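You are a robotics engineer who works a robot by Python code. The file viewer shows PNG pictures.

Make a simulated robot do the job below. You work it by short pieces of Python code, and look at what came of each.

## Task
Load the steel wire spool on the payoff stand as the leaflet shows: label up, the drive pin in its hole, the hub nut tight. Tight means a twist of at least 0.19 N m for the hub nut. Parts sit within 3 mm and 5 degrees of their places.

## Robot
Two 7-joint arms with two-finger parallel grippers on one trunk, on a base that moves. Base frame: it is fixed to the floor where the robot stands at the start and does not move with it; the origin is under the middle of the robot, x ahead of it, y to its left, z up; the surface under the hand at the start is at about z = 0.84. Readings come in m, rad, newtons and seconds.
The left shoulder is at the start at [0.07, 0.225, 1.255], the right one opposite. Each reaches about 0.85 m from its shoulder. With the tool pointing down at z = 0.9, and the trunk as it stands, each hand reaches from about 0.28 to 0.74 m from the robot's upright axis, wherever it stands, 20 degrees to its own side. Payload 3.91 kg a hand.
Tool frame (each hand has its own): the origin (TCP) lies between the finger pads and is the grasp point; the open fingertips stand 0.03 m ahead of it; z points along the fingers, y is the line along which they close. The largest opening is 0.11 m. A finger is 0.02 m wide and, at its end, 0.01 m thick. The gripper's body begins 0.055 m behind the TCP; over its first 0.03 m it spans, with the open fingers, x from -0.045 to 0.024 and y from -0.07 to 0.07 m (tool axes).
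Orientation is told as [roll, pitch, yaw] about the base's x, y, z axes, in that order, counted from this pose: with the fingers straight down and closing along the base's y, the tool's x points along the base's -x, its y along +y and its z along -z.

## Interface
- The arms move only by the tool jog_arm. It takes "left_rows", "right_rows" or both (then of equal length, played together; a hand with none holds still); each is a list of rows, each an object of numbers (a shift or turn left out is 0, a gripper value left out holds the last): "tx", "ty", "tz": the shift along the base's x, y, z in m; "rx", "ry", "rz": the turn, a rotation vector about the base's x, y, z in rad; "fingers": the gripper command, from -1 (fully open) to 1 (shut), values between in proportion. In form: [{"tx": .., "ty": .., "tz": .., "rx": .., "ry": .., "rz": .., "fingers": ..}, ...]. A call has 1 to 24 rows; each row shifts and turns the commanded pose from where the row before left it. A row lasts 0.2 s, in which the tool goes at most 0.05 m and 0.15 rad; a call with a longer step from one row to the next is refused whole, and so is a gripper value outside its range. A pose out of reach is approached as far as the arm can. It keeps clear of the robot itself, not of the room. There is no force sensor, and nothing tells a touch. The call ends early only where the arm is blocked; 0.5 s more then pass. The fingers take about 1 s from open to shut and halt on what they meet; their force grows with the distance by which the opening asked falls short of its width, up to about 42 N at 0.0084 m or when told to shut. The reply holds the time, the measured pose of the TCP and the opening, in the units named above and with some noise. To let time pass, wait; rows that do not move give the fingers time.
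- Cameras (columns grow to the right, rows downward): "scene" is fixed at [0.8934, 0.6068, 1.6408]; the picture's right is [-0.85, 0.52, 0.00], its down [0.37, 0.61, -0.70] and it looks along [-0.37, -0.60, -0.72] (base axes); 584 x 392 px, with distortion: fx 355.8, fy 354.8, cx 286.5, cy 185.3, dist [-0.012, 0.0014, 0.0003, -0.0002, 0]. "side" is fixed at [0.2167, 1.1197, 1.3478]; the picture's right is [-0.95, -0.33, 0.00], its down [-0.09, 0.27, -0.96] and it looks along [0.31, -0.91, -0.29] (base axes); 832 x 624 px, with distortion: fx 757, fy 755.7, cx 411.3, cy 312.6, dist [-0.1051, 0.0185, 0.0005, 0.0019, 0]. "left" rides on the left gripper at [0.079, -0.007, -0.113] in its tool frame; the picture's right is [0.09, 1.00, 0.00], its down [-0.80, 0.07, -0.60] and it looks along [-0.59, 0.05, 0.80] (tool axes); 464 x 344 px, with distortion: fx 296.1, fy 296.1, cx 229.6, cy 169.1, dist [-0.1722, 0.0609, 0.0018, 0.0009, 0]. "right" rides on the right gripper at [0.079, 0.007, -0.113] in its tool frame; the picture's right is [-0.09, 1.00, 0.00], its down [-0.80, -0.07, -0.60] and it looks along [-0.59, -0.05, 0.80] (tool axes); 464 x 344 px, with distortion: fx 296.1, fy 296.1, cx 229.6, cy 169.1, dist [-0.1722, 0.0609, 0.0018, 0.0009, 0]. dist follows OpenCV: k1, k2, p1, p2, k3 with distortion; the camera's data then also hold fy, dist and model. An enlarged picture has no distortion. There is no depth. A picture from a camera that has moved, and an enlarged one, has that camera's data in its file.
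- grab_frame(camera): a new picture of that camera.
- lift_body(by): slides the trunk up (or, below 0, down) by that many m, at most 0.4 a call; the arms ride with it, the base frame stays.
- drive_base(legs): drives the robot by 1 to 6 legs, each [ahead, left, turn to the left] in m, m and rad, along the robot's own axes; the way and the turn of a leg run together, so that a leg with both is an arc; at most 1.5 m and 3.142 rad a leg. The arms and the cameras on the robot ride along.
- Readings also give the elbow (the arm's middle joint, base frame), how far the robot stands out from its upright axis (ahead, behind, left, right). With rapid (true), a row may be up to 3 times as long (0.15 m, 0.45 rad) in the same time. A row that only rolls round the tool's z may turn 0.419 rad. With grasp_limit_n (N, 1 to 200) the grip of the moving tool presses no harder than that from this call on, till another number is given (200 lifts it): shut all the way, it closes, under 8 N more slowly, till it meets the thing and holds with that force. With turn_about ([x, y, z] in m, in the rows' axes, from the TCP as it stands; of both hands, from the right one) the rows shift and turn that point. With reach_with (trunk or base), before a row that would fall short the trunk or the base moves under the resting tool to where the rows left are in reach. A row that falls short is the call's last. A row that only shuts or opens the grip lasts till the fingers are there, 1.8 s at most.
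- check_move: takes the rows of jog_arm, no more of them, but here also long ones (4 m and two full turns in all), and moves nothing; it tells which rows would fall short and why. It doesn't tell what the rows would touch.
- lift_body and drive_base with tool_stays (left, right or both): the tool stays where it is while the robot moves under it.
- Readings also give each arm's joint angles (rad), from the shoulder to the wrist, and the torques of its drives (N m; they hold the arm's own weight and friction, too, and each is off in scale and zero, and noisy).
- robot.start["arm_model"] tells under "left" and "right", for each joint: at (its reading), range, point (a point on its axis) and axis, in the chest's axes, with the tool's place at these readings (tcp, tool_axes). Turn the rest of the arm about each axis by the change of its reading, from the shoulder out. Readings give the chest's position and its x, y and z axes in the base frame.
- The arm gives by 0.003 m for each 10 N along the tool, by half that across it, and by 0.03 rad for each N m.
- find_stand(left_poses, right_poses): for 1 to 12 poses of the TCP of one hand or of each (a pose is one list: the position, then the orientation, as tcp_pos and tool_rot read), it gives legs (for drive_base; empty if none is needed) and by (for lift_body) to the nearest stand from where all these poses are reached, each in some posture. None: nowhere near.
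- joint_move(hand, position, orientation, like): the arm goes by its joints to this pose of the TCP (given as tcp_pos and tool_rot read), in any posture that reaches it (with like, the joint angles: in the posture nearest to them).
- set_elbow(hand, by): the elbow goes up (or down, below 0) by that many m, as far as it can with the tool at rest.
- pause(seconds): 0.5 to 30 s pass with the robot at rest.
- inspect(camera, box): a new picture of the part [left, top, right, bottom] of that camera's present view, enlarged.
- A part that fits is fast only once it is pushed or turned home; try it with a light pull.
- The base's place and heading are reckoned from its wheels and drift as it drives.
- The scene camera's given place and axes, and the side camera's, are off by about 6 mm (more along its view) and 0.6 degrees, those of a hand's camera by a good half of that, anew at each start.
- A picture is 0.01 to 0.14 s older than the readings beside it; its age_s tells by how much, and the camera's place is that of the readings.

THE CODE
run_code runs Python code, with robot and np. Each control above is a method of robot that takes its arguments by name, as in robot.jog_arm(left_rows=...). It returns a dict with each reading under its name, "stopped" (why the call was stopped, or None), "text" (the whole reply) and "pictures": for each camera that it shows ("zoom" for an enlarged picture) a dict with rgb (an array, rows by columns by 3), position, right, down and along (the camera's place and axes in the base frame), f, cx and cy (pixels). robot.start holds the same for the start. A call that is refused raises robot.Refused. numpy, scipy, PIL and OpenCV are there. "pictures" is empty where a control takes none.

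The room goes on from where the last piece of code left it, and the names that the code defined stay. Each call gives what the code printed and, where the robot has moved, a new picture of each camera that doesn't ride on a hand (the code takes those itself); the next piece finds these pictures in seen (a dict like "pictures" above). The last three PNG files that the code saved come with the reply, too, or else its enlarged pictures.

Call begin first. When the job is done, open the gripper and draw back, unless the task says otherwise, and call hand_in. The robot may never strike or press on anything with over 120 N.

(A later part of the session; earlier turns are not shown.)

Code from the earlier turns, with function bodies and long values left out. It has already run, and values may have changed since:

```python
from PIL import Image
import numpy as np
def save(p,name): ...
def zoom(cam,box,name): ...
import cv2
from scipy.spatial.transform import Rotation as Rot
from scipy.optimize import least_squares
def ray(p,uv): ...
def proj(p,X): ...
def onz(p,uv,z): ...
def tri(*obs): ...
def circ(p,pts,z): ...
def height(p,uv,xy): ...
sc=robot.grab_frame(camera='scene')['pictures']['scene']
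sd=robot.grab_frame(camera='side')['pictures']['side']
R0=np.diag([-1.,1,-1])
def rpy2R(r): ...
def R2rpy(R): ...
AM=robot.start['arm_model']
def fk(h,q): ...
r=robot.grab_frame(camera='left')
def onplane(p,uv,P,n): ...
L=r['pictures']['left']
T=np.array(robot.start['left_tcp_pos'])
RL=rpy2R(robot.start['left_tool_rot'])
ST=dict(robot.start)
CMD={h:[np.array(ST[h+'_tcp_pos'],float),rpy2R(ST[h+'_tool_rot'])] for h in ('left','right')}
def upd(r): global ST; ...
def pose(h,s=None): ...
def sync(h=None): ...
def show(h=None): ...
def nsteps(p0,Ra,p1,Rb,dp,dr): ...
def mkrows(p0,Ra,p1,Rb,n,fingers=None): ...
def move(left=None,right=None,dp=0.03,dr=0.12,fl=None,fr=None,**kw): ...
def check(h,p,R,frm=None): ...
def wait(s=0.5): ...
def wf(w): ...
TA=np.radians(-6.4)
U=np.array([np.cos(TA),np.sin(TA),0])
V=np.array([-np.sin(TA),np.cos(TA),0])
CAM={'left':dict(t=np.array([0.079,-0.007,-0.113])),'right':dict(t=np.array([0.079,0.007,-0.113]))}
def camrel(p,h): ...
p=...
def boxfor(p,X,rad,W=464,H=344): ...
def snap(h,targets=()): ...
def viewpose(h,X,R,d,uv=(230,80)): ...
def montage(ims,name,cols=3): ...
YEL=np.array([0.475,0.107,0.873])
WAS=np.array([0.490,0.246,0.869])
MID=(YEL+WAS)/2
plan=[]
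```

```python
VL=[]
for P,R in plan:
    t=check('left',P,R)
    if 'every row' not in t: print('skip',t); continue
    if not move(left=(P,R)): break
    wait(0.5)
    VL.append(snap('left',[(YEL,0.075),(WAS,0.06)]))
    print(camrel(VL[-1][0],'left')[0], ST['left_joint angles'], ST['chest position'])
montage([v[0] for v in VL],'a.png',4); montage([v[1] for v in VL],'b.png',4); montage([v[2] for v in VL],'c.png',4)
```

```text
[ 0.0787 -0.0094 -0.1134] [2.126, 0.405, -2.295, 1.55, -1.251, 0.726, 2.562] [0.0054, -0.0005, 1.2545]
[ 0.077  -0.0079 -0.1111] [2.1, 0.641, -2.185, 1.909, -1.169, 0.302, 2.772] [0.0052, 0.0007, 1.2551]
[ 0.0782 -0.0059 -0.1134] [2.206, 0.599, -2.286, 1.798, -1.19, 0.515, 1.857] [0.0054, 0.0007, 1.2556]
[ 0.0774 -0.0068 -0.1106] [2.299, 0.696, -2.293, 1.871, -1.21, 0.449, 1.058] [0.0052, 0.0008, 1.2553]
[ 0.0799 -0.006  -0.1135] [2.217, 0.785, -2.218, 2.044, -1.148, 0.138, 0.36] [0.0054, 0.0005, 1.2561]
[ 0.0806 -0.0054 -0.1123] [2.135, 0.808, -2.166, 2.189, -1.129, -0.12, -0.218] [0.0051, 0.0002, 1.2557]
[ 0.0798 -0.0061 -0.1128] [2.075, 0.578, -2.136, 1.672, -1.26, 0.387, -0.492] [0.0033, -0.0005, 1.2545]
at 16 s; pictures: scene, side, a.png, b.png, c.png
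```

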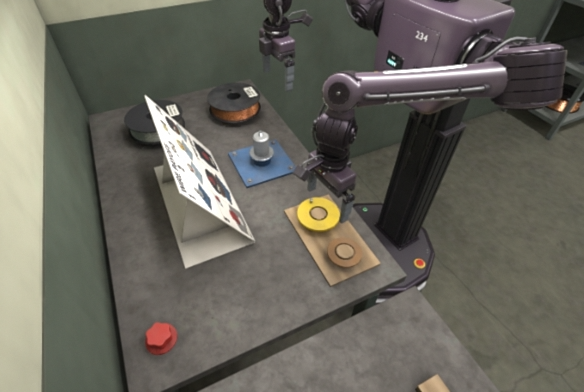

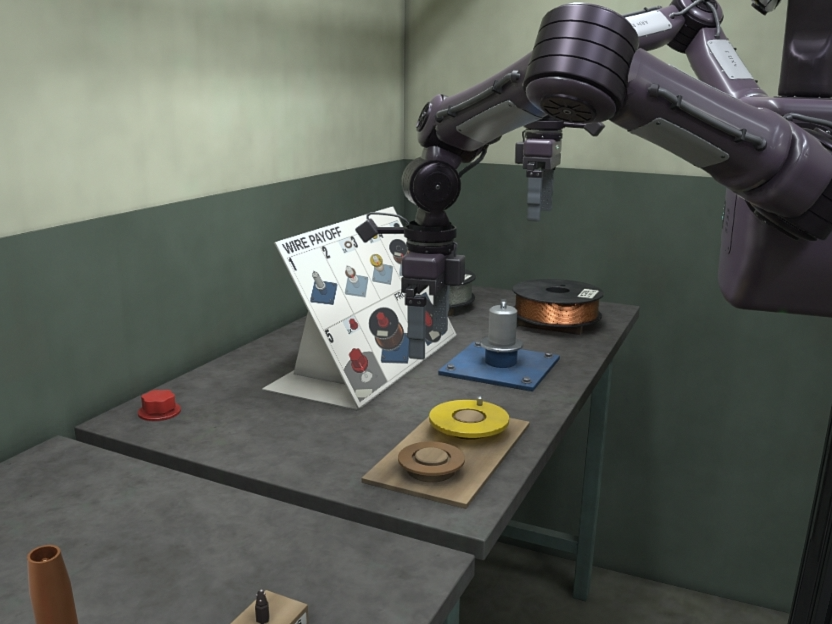

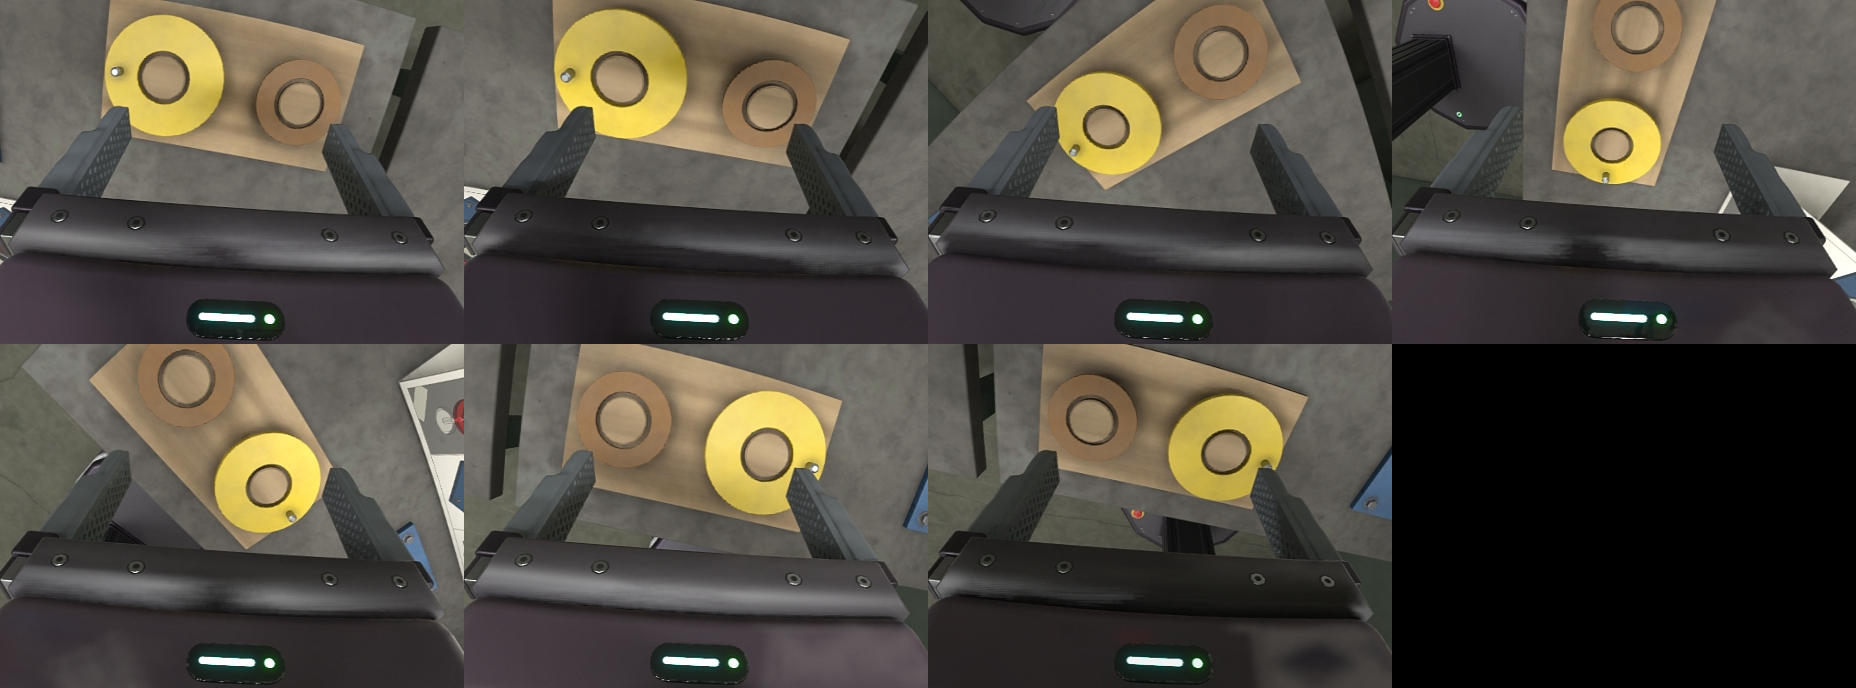

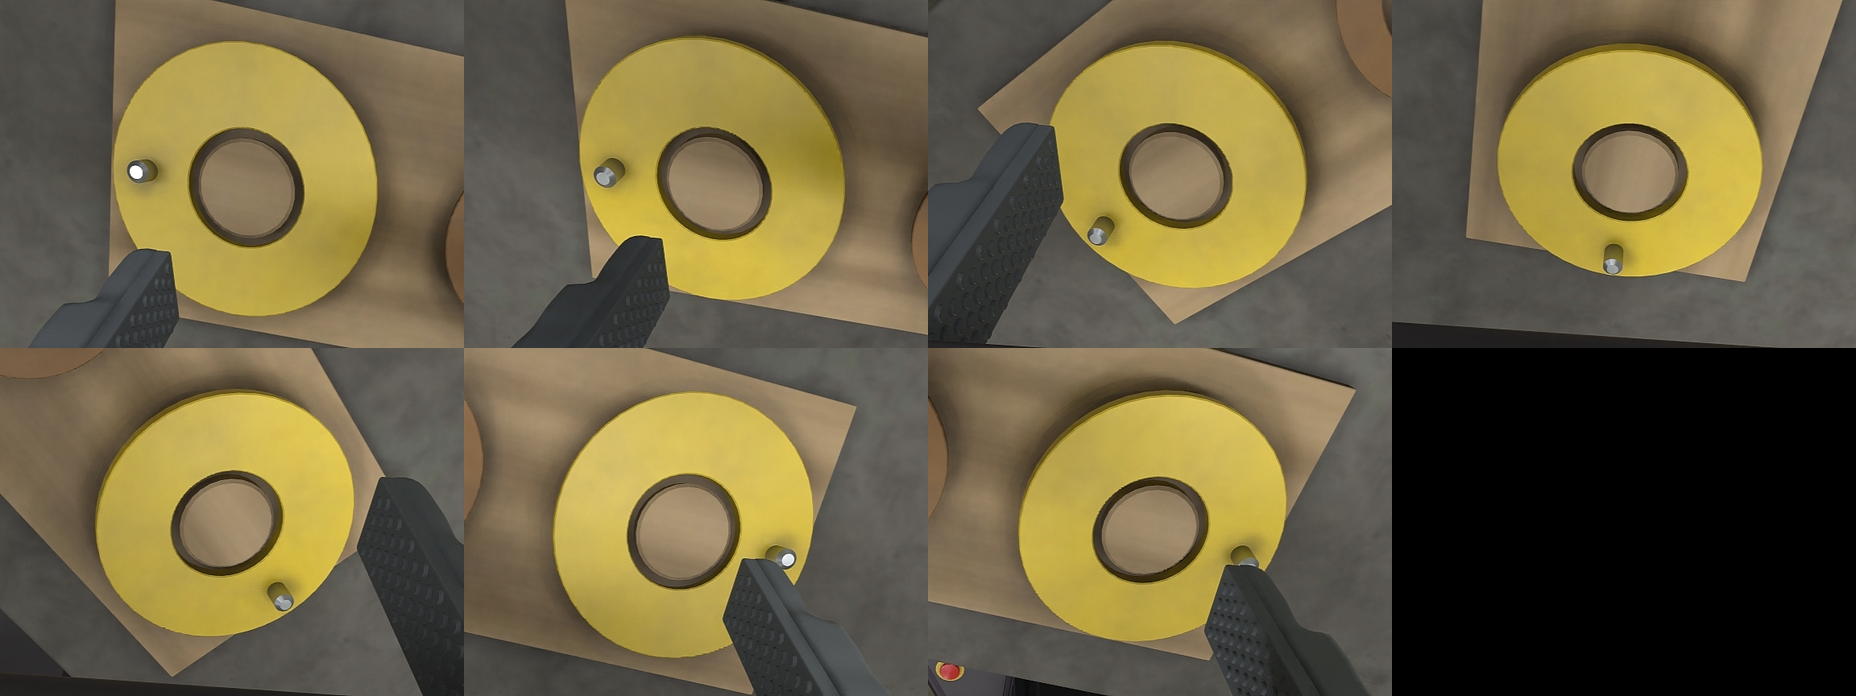

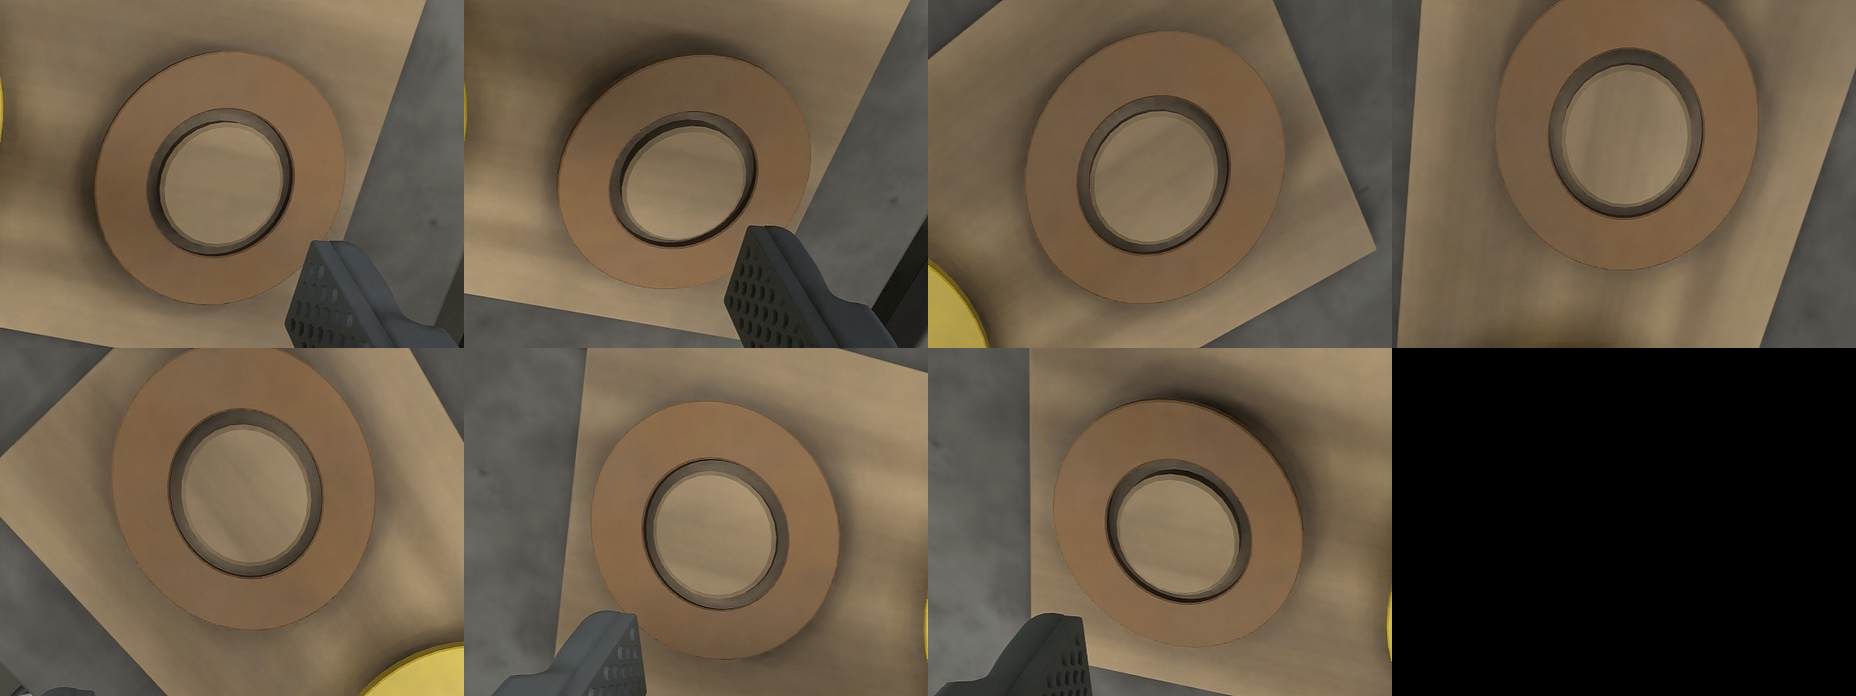

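```python
from scipy import ndimage as ndi
import copy
NOM={}
for h,s in (('left',1),('right',-1)):
    NOM[h]=dict(t=np.array([0.079,-0.007*s,-0.113]),C=Rot.from_matrix(CAM[h]['C']).as_matrix())
NOM['left']['C']=Rot.from_matrix(np.mean([v[0]['R'].T@np.c_[v[0]['right'],v[0]['down'],v[0]['along']] for v in VL],0)).as_matrix()
for h,p in (('scene',sc),('side',sd)): NOM[h]=dict(t=np.array(p['position']),C=Rot.from_matrix(np.c_[p['right'],p['down'],p['along']]).as_matrix())
CAL={h:np.zeros(6) for h in NOM}
def cal(p,c=None):
    h=p['h']; c=CAL[h] if c is None else c
    t=NOM[h]['t']+c[:3]; C=NOM[h]['C']@Rot.from_rotvec(c[3:]).as_matrix()
    if h in ('left','right'): t=p['T']+p['R']@t; C=p['R']@C
    q=dict(p); q.update(position=t,right=C[:,0],down=C[:,1],along=C[:,2]); return q
def feat(p,kind):
    key='_f'+kind
    if key not in p:
        im=ndi.gaussian_filter(np.asarray(p['rgb']).astype(float),(0.8,0.8,0)); r,g,b=im[...,0],im[...,1],im[...,2]
        p[key]={'yel':lambda:(g-b),'brown':lambda:300*(r-g)/(r+g+b+10)*3,'gray':lambda:im.mean(2),'red':lambda:r-g,'blue':lambda:b-r}[kind]()
    return p[key]
def cylpts(cam,c,zt,zb,r,ang,mode):
    n=np.c_[np.cos(ang),np.sin(ang)]; xy=np.array(c)+r*n
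    facing=((cam['position'][:2]-xy)*n).sum(1)>0
    z=np.where(facing,zb,zt) if mode=='sil' else np.where(facing,zt,zb) if mode=='hole' else np.full(len(ang),zt)
    return np.c_[xy,z],facing
def findedges(p,c,zt,zb,r,kind,sign,win,mode='top',N=90,thr=2.0,sel=None):
    cam=cal(p); ang=np.linspace(0,2*np.pi,N,endpoint=False)
    X,fac=cylpts(cam,c,zt,zb,r,ang,mode); uv=proj(cam,X)
    tg=proj(cam,X+1e-4*np.c_[-np.sin(ang),np.cos(ang),0*ang])-uv; nn=np.c_[tg[:,1],-tg[:,0]]; nn/=np.linalg.norm(nn,axis=1)[:,None]
    out=proj(cam,X+1e-4*np.c_[np.cos(ang),np.sin(ang),0*ang])-uv; nn*=np.sign((nn*out).sum(1))[:,None]
    F=feat(p,kind); s=np.arange(-win,win+.01,0.25); res=[]
    H,W=F.shape
    for i in range(N):
        if sel is not None and not sel(ang[i],fac[i]): continue
        q=uv[i]+s[:,None]*nn[i]
        if q.min()<1 or q[:,0].max()>W-2 or q[:,1].max()>H-2: continue
        f=ndi.map_coordinates(F,[q[:,1],q[:,0]],order=1); g=np.gradient(ndi.gaussian_filter1d(f,2,mode='nearest'),0.25)
        g=np.abs(g) if sign==0 else g*sign
        k=np.argmax(g)
        if g[k]>thr and 0<k<len(s)-1: res.append((ang[i],*q[k],*nn[i]))
    return np.array(res).reshape(-1,5)
def edgeres(cam,E,c,zt,zb,r,mode):
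    X,_=cylpts(cam,c,zt,zb,r,E[:,0],mode); return ((proj(cam,X)-E[:,1:3])*E[:,3:5]).sum(1)
def overlay(p,curves,pts=None,sc_=1):
    im=np.asarray(p['rgb']).astype(np.uint8).copy(); cam=cal(p)
    if sc_!=1: im=cv2.resize(im,None,fx=sc_,fy=sc_,interpolation=cv2.INTER_CUBIC)
    a=np.linspace(0,2*np.pi,73)
    for (c,z,r) in curves:
        uv=(proj(cam,np.c_[c[0]+r*np.cos(a),c[1]+r*np.sin(a),np.full(73,z)])+.5)*sc_-.5
        for u in uv[::1]:
            if abs(u).max()<5000: cv2.circle(im,(int(round(u[0])),int(round(u[1]))),0,(0,255,255),-1)
    if pts is not None:
        for u in (np.atleast_2d(pts)+.5)*sc_-.5: cv2.circle(im,(int(round(u[0])),int(round(u[1]))),1,(255,0,255),-1)
    return im
x=np.r_[np.zeros(6),0.475,0.107,0.873,0.0595,0.026,0.490,0.246,0.869,0.0445,0.026]
def defs(x):
    y=x[6:11];w=x[11:16]
    return [(1,y[:2],y[2],y[2]-0.007,y[3],'yel',-1,'sil'),(1,y[:2],y[2],y[2]-0.007,y[4],'yel',1,'top'),
            (2,w[:2],w[2],w[2]-0.004,w[3],'brown',-1,'sil'),(2,w[:2],w[2],w[2]-0.004,w[4],'brown',1,'top')]
for it,win in enumerate((20,10,5,4)):
    CAL['left']=x[:6].copy()
    EE=[[findedges(v[d[0]],*d[1:7],win,d[7],sel=(None if d[7]=='sil' else (lambda a,f:f))) for d in defs(x)] for v in VL]
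    def fun(x):
        out=[]
        for v,E in zip(VL,EE):
            for d,e in zip(defs(x),E):
                if len(e): out.append(edgeres(cal(v[d[0]],x[:6]),e,*d[1:5],d[7]))
        return np.r_[np.concatenate(out),x[:3]/0.003,x[3:6]/0.006]
    s=least_squares(fun,x,loss='soft_l1',f_scale=1.0,x_scale=0.001); x=s.x
    print(it,x,np.median(np.abs(s.fun)),len(s.fun))
CAL['left']=x[:6].copy(); xL=x.copy()
montage([overlay(v[1],[(x[6:8],x[8],x[9]),(x[6:8],x[8],x[10])]) for v in VL],'a.png',4)
montage([overlay(v[2],[(x[11:13],x[13],x[14]),(x[11:13],x[13],x[15])]) for v in VL],'b.png',4)
```

```text
0 [ 0.0021  0.0028 -0.0052  0.0024 -0.0146  0.0065  0.4728  0.1062  0.8689
  0.0608  0.0265  0.4897  0.2477  0.8663  0.0457  0.026 ] 0.8354321049141147 1690
1 [ 0.0009  0.0029 -0.0031  0.0035 -0.0144  0.0062  0.4728  0.1067  0.8688
  0.0604  0.0264  0.4897  0.2471  0.866   0.0454  0.026 ] 0.7297323988869546 1689
2 [ 0.001   0.0028 -0.0031  0.0033 -0.0143  0.0067  0.4728  0.1067  0.8688
  0.0604  0.0264  0.4897  0.2471  0.8659  0.0454  0.0261] 0.7275636491962666 1681
3 [ 0.001   0.0028 -0.0031  0.0033 -0.0143  0.0069  0.4728  0.1067  0.8687
  0.0604  0.0264  0.4897  0.2471  0.8659  0.0454  0.0261] 0.7391355484318826 1678
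at 16 s; pictures: a.png, b.png
```

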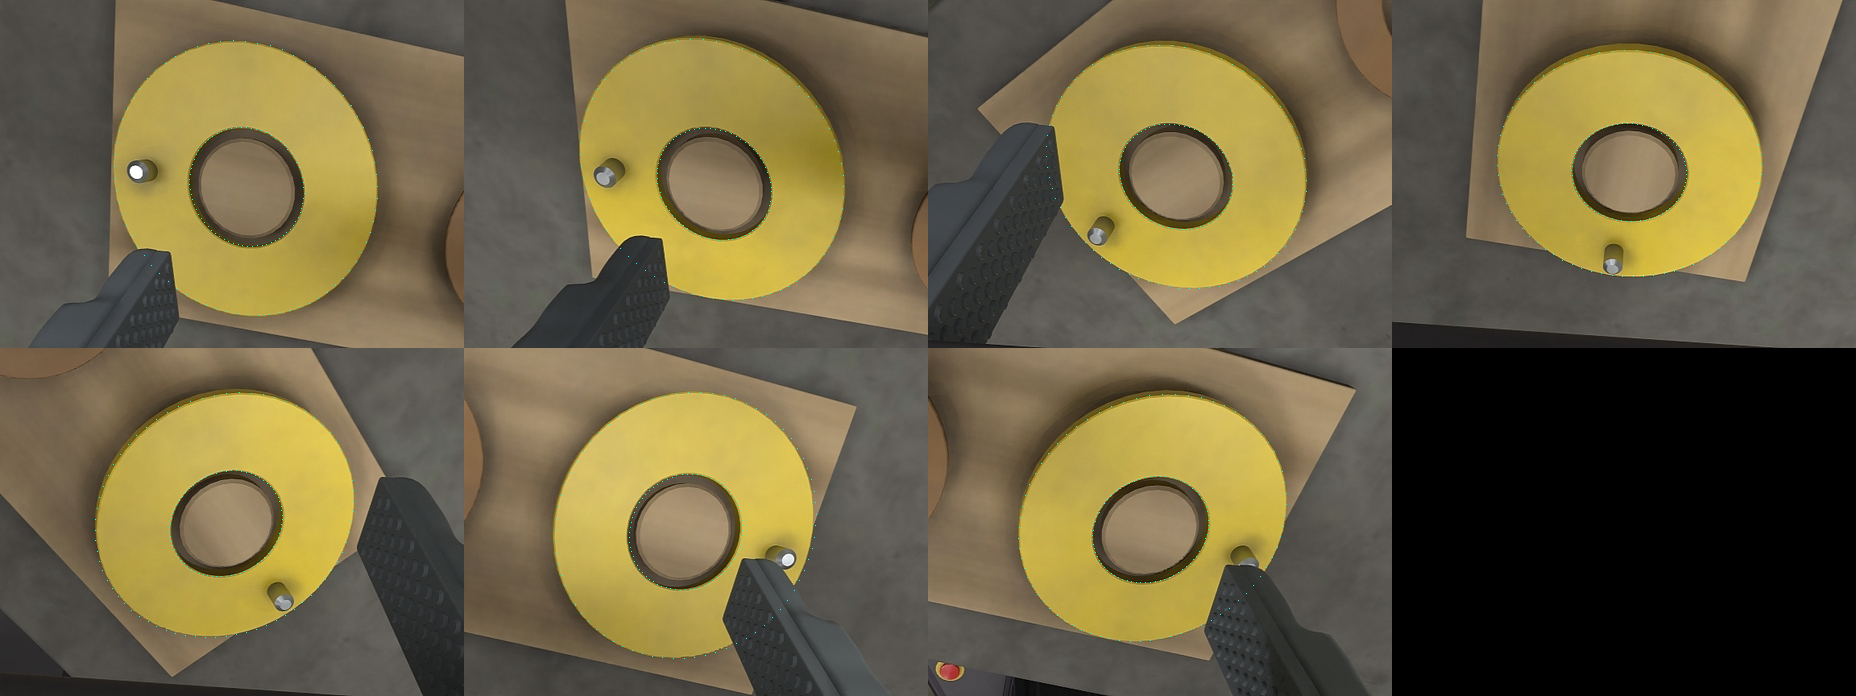

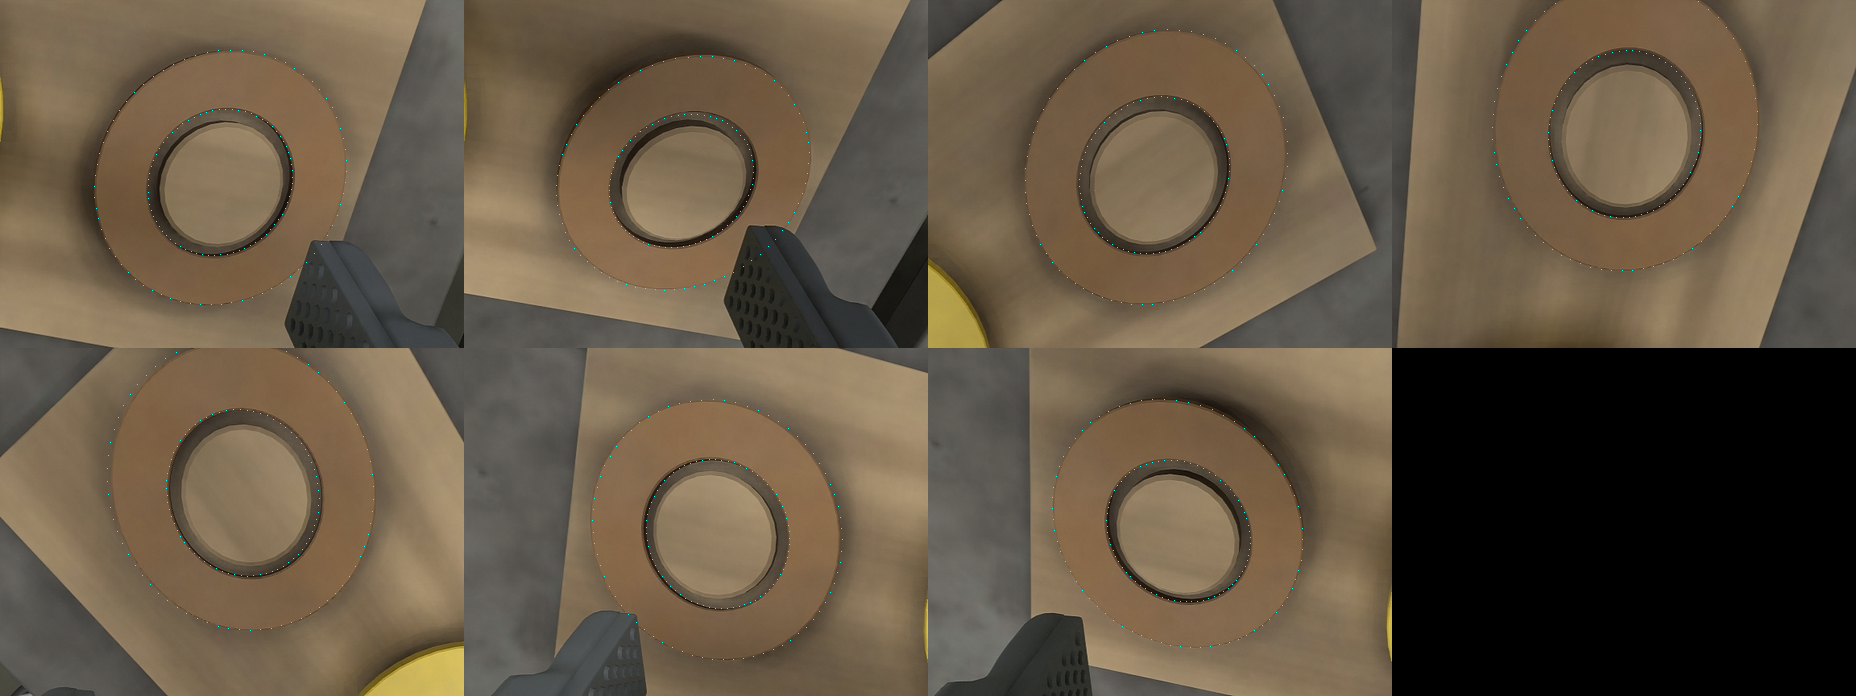

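```python
def avgpose(n=4):
    acc={'left':[],'right':[]}
    for i in range(n):
        wait(0.5)
        for h in acc: acc[h].append(pose(h))
    return {h:(np.mean([a[0] for a in acc[h]],0),Rot.from_matrix([a[1] for a in acc[h]]).mean().as_matrix(),np.std([a[0] for a in acc[h]],0)) for h in acc}
def snapa(h,targets=(),n=4):
    A=avgpose(n); out=snap(h,targets)
    for q in out: q['T'],q['R']=A[h][:2]
    return out
SP=np.array([0.492,-0.192,0.92])
planR=[]
for rpy,d in [((0,0.2,0),0.33),((0,-0.25,0),0.30),((0,0.1,0.8),0.30),((0,0,1.57),0.30),((0.45,0,1.57),0.33),((0,-0.2,2.4),0.30),((0,-0.55,3.1),0.28),((0,0,3.1),0.3)]:
    R=Rot.from_euler('xy',rpy[:2]).as_matrix()@rpy2R([0,0,rpy[2]]); P=viewpose('right',SP,R,d,(230,90)); planR.append((P,R))
    print(P,R2rpy(R))
move(left=([0.48,0.25,1.08],None))
VR=[]
for P,R in planR:
    t=check('right',P,R)
    if 'every row' not in t: print('skip',t); continue
    if not move(right=(P,R)): break
    VR.append(snapa('right',[(SP+[0,0,0.01],0.06)]))
    print(ST['right_joint angles'], ST['chest position'])
print(avgpose(6))
montage([v[0] for v in VR],'a.png',4); montage([v[1] for v in VR],'b.png',4)
```

```text
[ 0.4915 -0.1878  1.1199] [0.  0.2 0. ]
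[ 0.4221 -0.1887  1.0755] [ 0.   -0.25  0.  ]
[ 0.4861 -0.2107  1.0894] [0.0719 0.0696 0.8025]
[ 0.4887 -0.2213  1.0879] [0.   0.   1.57]
[ 0.4877 -0.3134  1.0789] [ 0.0004 -0.45    1.5699]
[ 0.4776 -0.2142  1.0884] [-0.1361  0.147   2.39  ]
[ 0.4326 -0.1956  1.0587] [-0.0255  0.5495  3.0928]
[ 0.5211 -0.1965  1.0879] [0.  0.  3.1]
skip right hand would fall short: row 6, 7, 8 (row 6: joint 2, 5 at its end (1 is at the shoulder); short by 0.01 m and 0.035 rad; another posture of the arm reaches the last pose; with reach_with the robot looks for a place from which the rows are in reach)
[-0.674, 2.339, 0.859, 2.283, -1.126, 0.187, 2.937] [0.0048, 0.0004, 1.2545]
[-0.827, 2.557, 0.838, 1.735, -1.267, 0.63, 1.765] [0.0063, -0.0007, 1.2551]
[-0.773, 2.496, 0.799, 1.822, -1.194, 0.531, 1.037] [0.0062, -0.0008, 1.255]
[-0.721, 2.087, 0.642, 1.693, -1.093, 0.742, 0.639] [0.0059, -0.0007, 1.2549]
[-0.667, 2.414, 0.77, 2.035, -1.087, 0.33, 0.354] [0.0053, -0.0004, 1.2548]
[-0.642, 2.302, 0.73, 2.436, -1.007, -0.23, -0.103] [0.0048, -0.0016, 1.2536]
[-0.983, 2.552, 1.035, 1.627, -1.36, 0.464, -0.572] [0.005, 0.0003, 1.2563]
{'left': (array([0.4773, 0.2498, 1.079 ]), array([[ 0.999 ,  0.0446, -0.005 ],
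       [ 0.0446, -0.999 ,  0.0008],
       [-0.005 , -0.001 , -1.    ]]), array([0., 0., 0.])), 'right': (array([ 0.5217, -0.1959,  1.0874]), array([[ 0.9991, -0.0426, -0.001 ],
       [-0.0426, -0.9991, -0.001 ],
       [-0.001 ,  0.001 , -1.    ]]), array([0., 0., 0.]))}
at 49 s; pictures: scene, side, a.png, b.png
```

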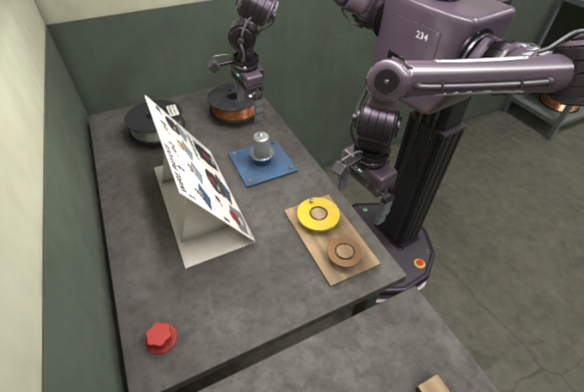

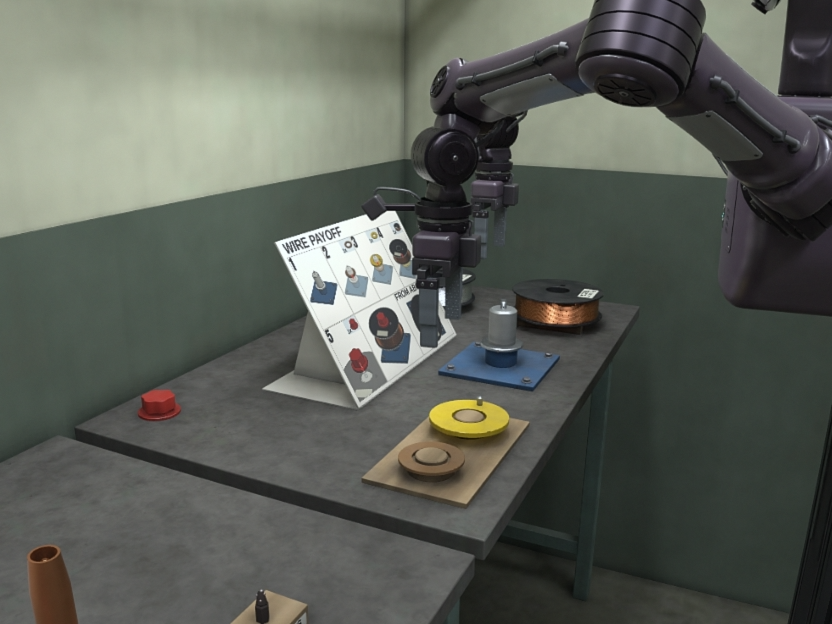

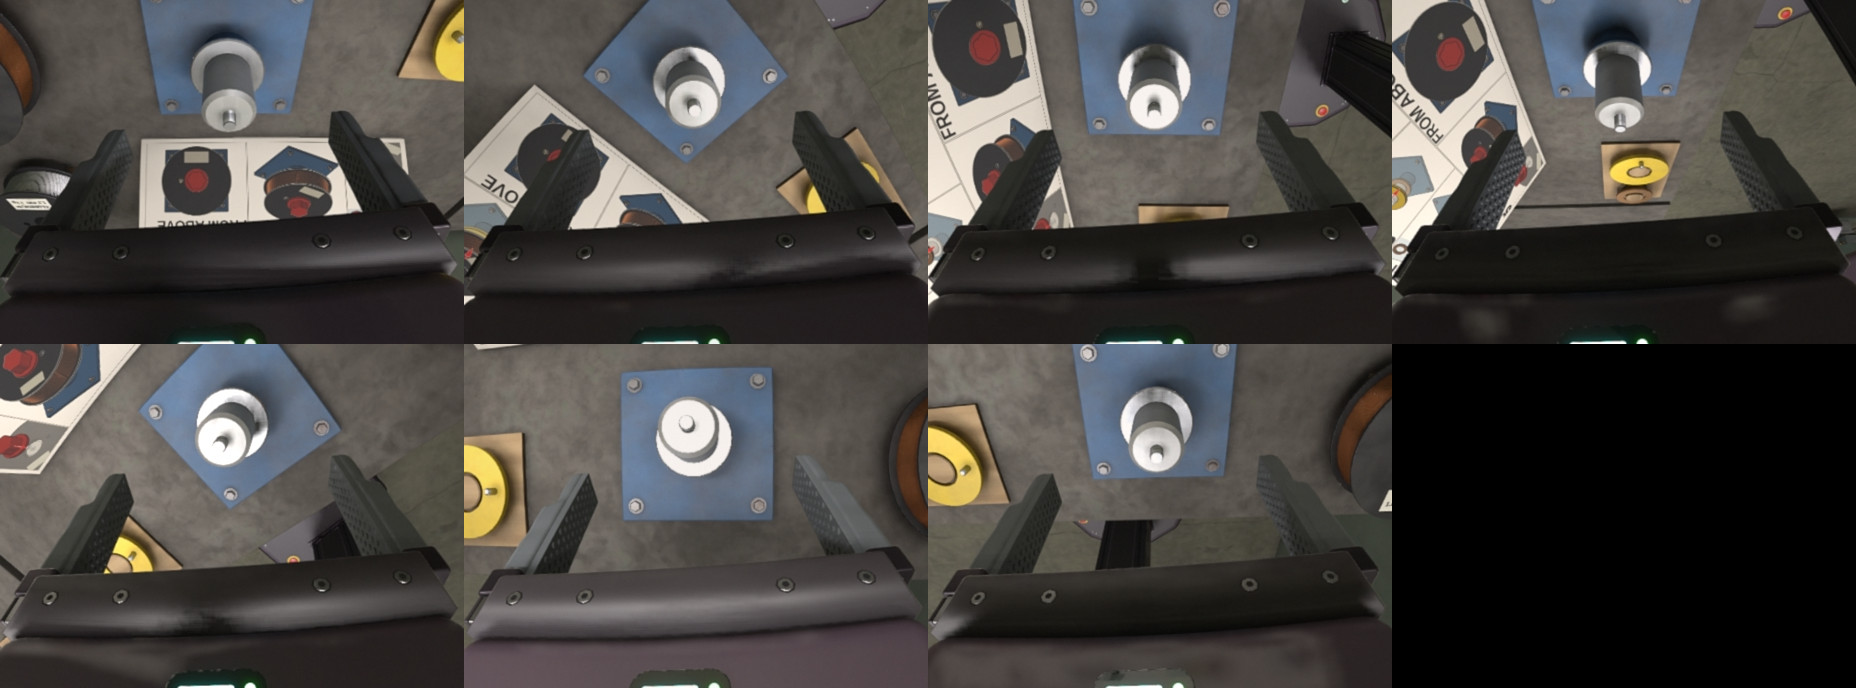

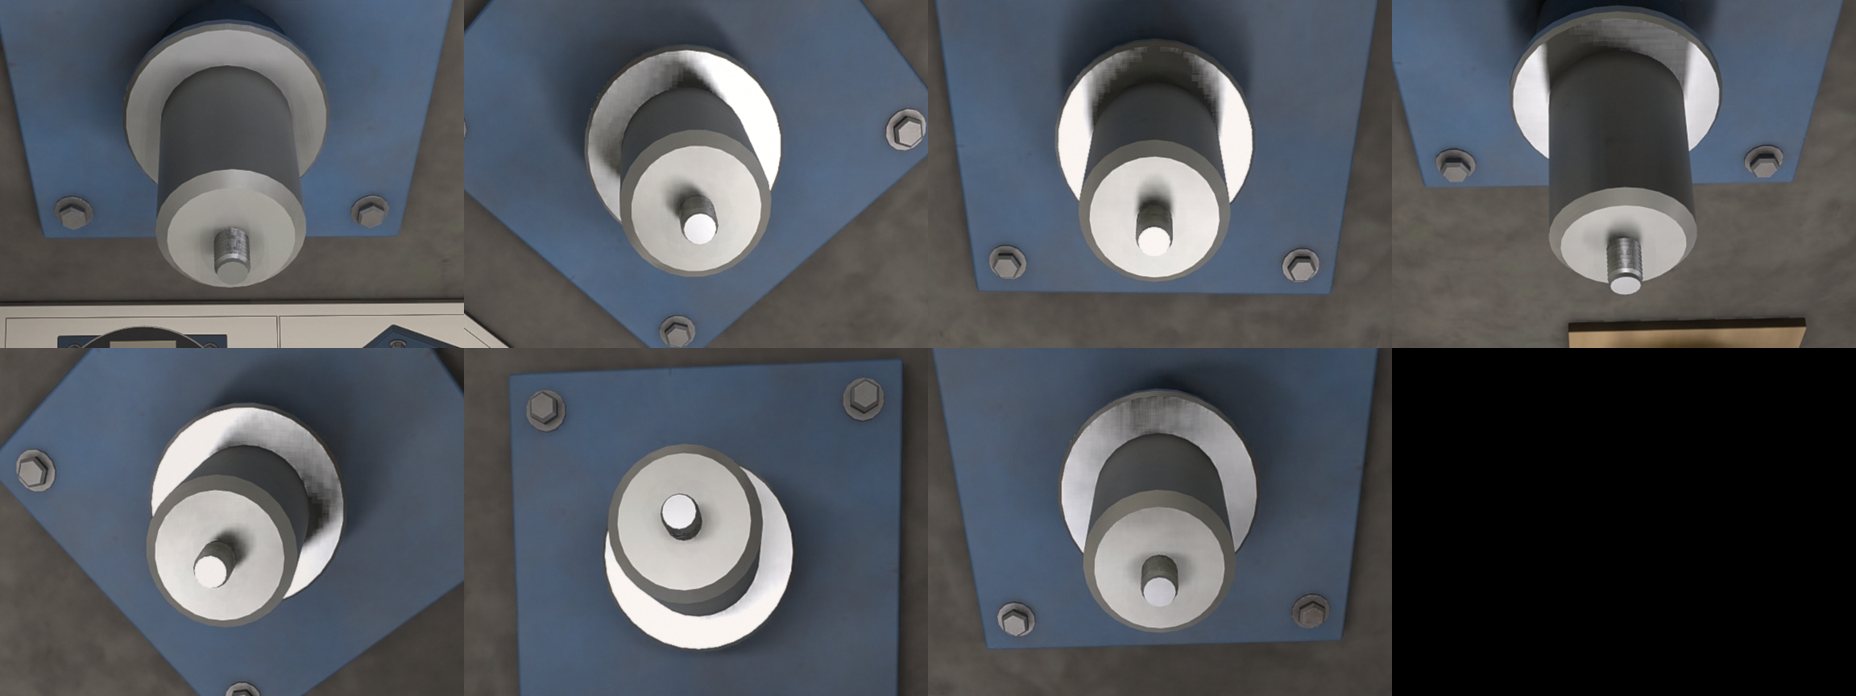

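```python
NOM['right']['C']=Rot.from_matrix(np.mean([v[0]['R'].T@np.c_[v[0]['right'],v[0]['down'],v[0]['along']] for v in VR],0)).as_matrix()
studs=[(232,272),(700-464,228),(1154-928,240),(1625-1392,285),(210,571-348),(679-464,511-348),(1159-928,591-348)]
bolts={0:[(72,214),(371,214)],1:[(908-464,131),(678-464,334)],2:[(1006-928,264),(1301-928,267)],3:[(1454-1392,166),(1764-1392,162)],4:[(33,470-348)],5:[(543-464,406-348),(864-464,395-348)],6:[(1015-928,620-348),(1311-928,611-348)]}
B0=np.array([[0.4925,-0.192,0.856]])+np.array([a*0.072*U+b*0.072*V for a in(-1,1) for b in(-1,1)])
obs=[]
for k,v in enumerate(VR):
    obs.append((k,0,studs[k]))
    for uv in bolts[k]:
        j=np.argmin(np.linalg.norm(proj(cal(v[1]),B0)-uv,axis=1)); obs.append((k,1+j,uv))
def fun(x):
    P=x[6:].reshape(-1,3)
    return np.r_[np.concatenate([proj(cal(VR[k][1],x[:6]),P[j])[0]-uv for k,j,uv in obs]),x[:3]/0.003,x[3:6]/0.006]
s=least_squares(fun,np.r_[np.zeros(6),0.4925,-0.192,0.972,B0.ravel()],x_scale=0.001)
print(s.x[:6],'\n',s.x[6:].reshape(-1,3),np.round(s.fun,1))
CAL['right']=s.x[:6].copy(); PB=s.x[6:].reshape(-1,3)
x=np.r_[s.x[:6],PB[0,:2],PB[0,2]-0.015,0.021,0.89,0.039]
def defs(x): return [(1,x[6:8],x[8],x[8],x[9],'gray',-1,'top'),(1,x[6:8],x[10],x[10]-0.005,x[11],'blue',1,'sil')]
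for it,win in enumerate((6,4,3)):
    CAL['right']=x[:6].copy()
    EE=[[findedges(v[d[0]],*d[1:7],win,d[7]) for d in defs(x)] for v in VR]
    def fun(x):
        out=[]
        for v,E in zip(VR,EE):
            for d,e in zip(defs(x),E):
                if len(e): out.append(edgeres(cal(v[d[0]],x[:6]),e,*d[1:5],d[7])*0.3)
        P=x[12:].reshape(-1,3)
        return np.r_[np.concatenate(out),np.concatenate([proj(cal(VR[k][1],x[:6]),P[j])[0]-uv for k,j,uv in obs]),x[:3]/0.003,x[3:6]/0.006]
    if len(x)==12: x=np.r_[x,PB.ravel()]
    s=least_squares(fun,x,loss='soft_l1',f_scale=0.7,x_scale=0.001); x=s.x
    print(it,x,np.median(np.abs(s.fun)),len(s.fun))
CAL['right']=x[:6].copy(); xR=x.copy()
montage([overlay(v[1],[(x[6:8],x[8],x[9]),(x[6:8],x[10],x[11])]) for v in VR],'a.png',4)
```

```text
[ 0.0028  0.0009 -0.0009 -0.0051  0.0009  0.0053] 
 [[ 0.492  -0.1916  0.9737]
 [ 3.4308  0.5295  6.3756]
 [ 0.4281 -0.112   0.8548]
 [ 0.5581 -0.2728  0.8501]
 [ 0.5727 -0.1266  0.8534]] [ 1.5  2.2  1.8 -0.   1.1  1.4  0.8 -1.6  0.2 -1.2  0.4 -0.5 -2.  -1.1
 -1.5 -0.7 -2.  -1.5 -0.3 -1.2 -0.1 -0.5 -0.3  0.4  2.1 -0.   0.4  1.
  0.3 -0.5  0.3  0.8  1.6  0.2 -2.6  1.6 -1.5  1.6 -0.   0.   0.9  0.3
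 -0.3 -0.9  0.2  0.9]
0 [ 0.0036  0.0017 -0.0019 -0.0055 -0.0032  0.0116  0.4921 -0.1916  0.9579
  0.0216  0.8917  0.0399  0.4922 -0.1917  0.9738 -0.2394 -0.4215 -0.3364
  0.4282 -0.1113  0.8543  0.5586 -0.2735  0.8483  0.5738 -0.1267  0.8525] 0.31803233849772927 1127
1 [ 0.0035  0.0017 -0.0015 -0.0058 -0.0031  0.0113  0.4921 -0.1916  0.9578
  0.0216  0.8921  0.0398  0.4922 -0.1917  0.9738 -1.3186 -0.6944 -2.3037
  0.4283 -0.1115  0.8545  0.5584 -0.2733  0.8486  0.5736 -0.1268  0.8527] 0.31429603738940926 1134
2 [ 0.0034  0.0017 -0.0015 -0.0053 -0.0031  0.0111  0.4921 -0.1916  0.9578
  0.0216  0.8918  0.0398  0.4922 -0.1917  0.9737  0.0144 -0.3573  0.1258
  0.4283 -0.1115  0.8543  0.5586 -0.2734  0.8482  0.5737 -0.1268  0.8526] 0.31026783578128664 1125
at 49 s; pictures: a.png
```

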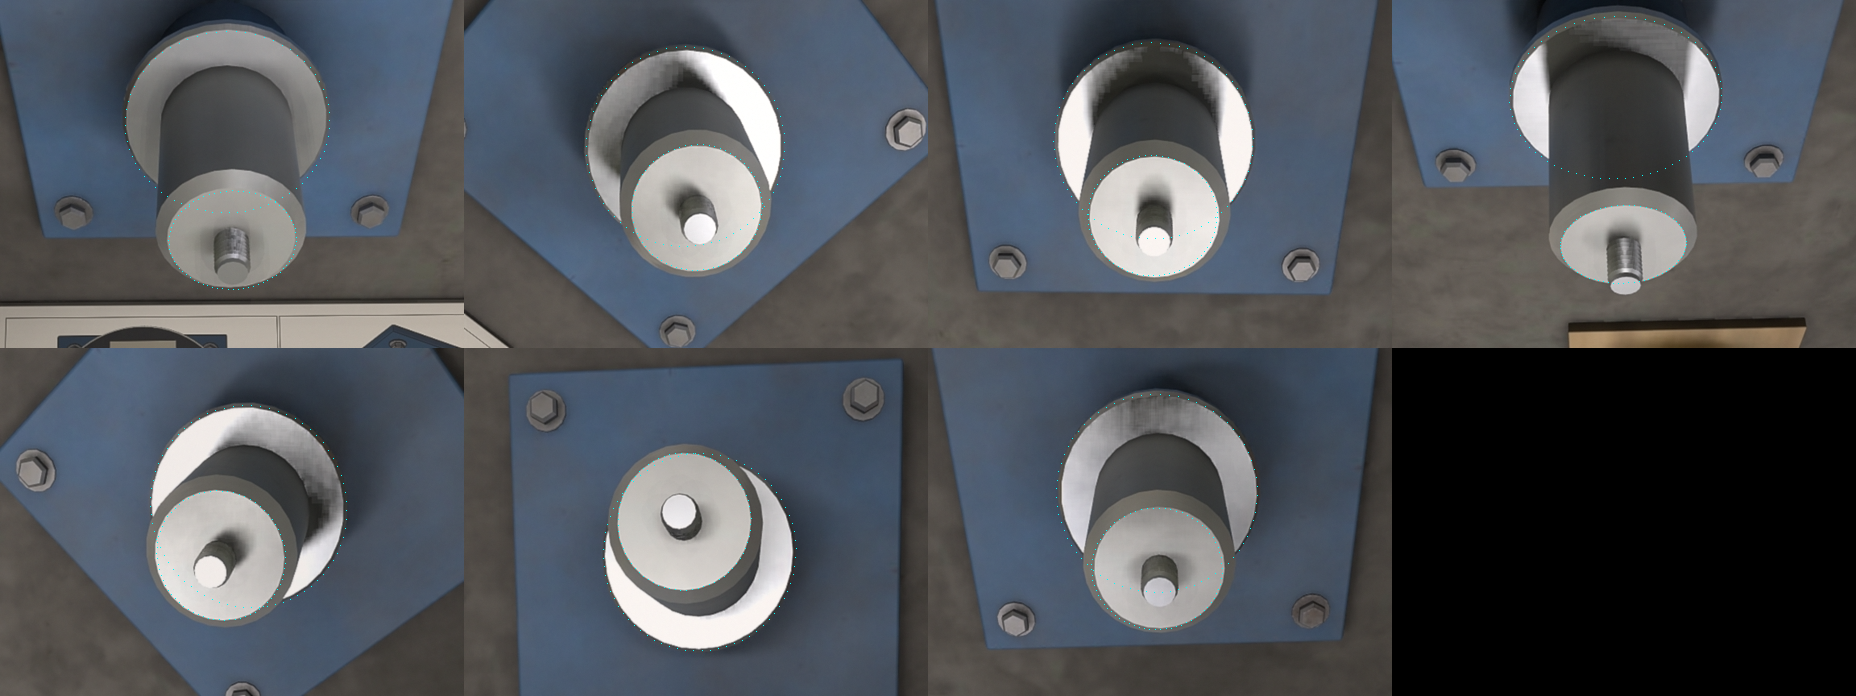

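```python
SPIN=xR[6:8].copy()
SPO=np.array([0.437,-0.510,0.916])
VS=[]
move(right=([0.46,-0.35,1.12],None))
for rpy,d in [((0,-0.35,3.0),0.33),((0.35,-0.1,1.57),0.33),((0.1,0.1,0.3),0.33)]:
    R=Rot.from_euler('xy',rpy[:2]).as_matrix()@rpy2R([0,0,rpy[2]]); P=viewpose('right',SPO,R,d,(230,100)); print(P)
    t=check('right',P,R)
    if 'every row' not in t: print('skip',t); continue
    if not move(right=(P,R)): break
    VS.append(snapa('right',[(SPO,0.115),(SPO+[-0.003,-0.02,0],0.05)],n=1))
    print(ST['right_joint angles'], ST['right_elbow'])
montage([v[k] for k in range(3) for v in VS],'a.png',len(VS))
```

```text
[ 0.4169 -0.5221  1.1129]
[0.471, 2.018, -0.471, 1.864, -1.122, 0.33, -1.194] [0.0295, -0.499, 1.3706]
[ 0.4156 -0.6226  1.0778]
[-0.625, 2.108, -0.009, 0.96, -1.253, 1.11, -0.332] [0.1763, -0.4873, 1.3674]
[ 0.4071 -0.539   1.1099]
[-0.316, 2.269, -0.077, 1.475, -1.272, 0.803, 1.346] [0.1483, -0.4541, 1.4338]
at 61 s; pictures: scene, side, a.png
```

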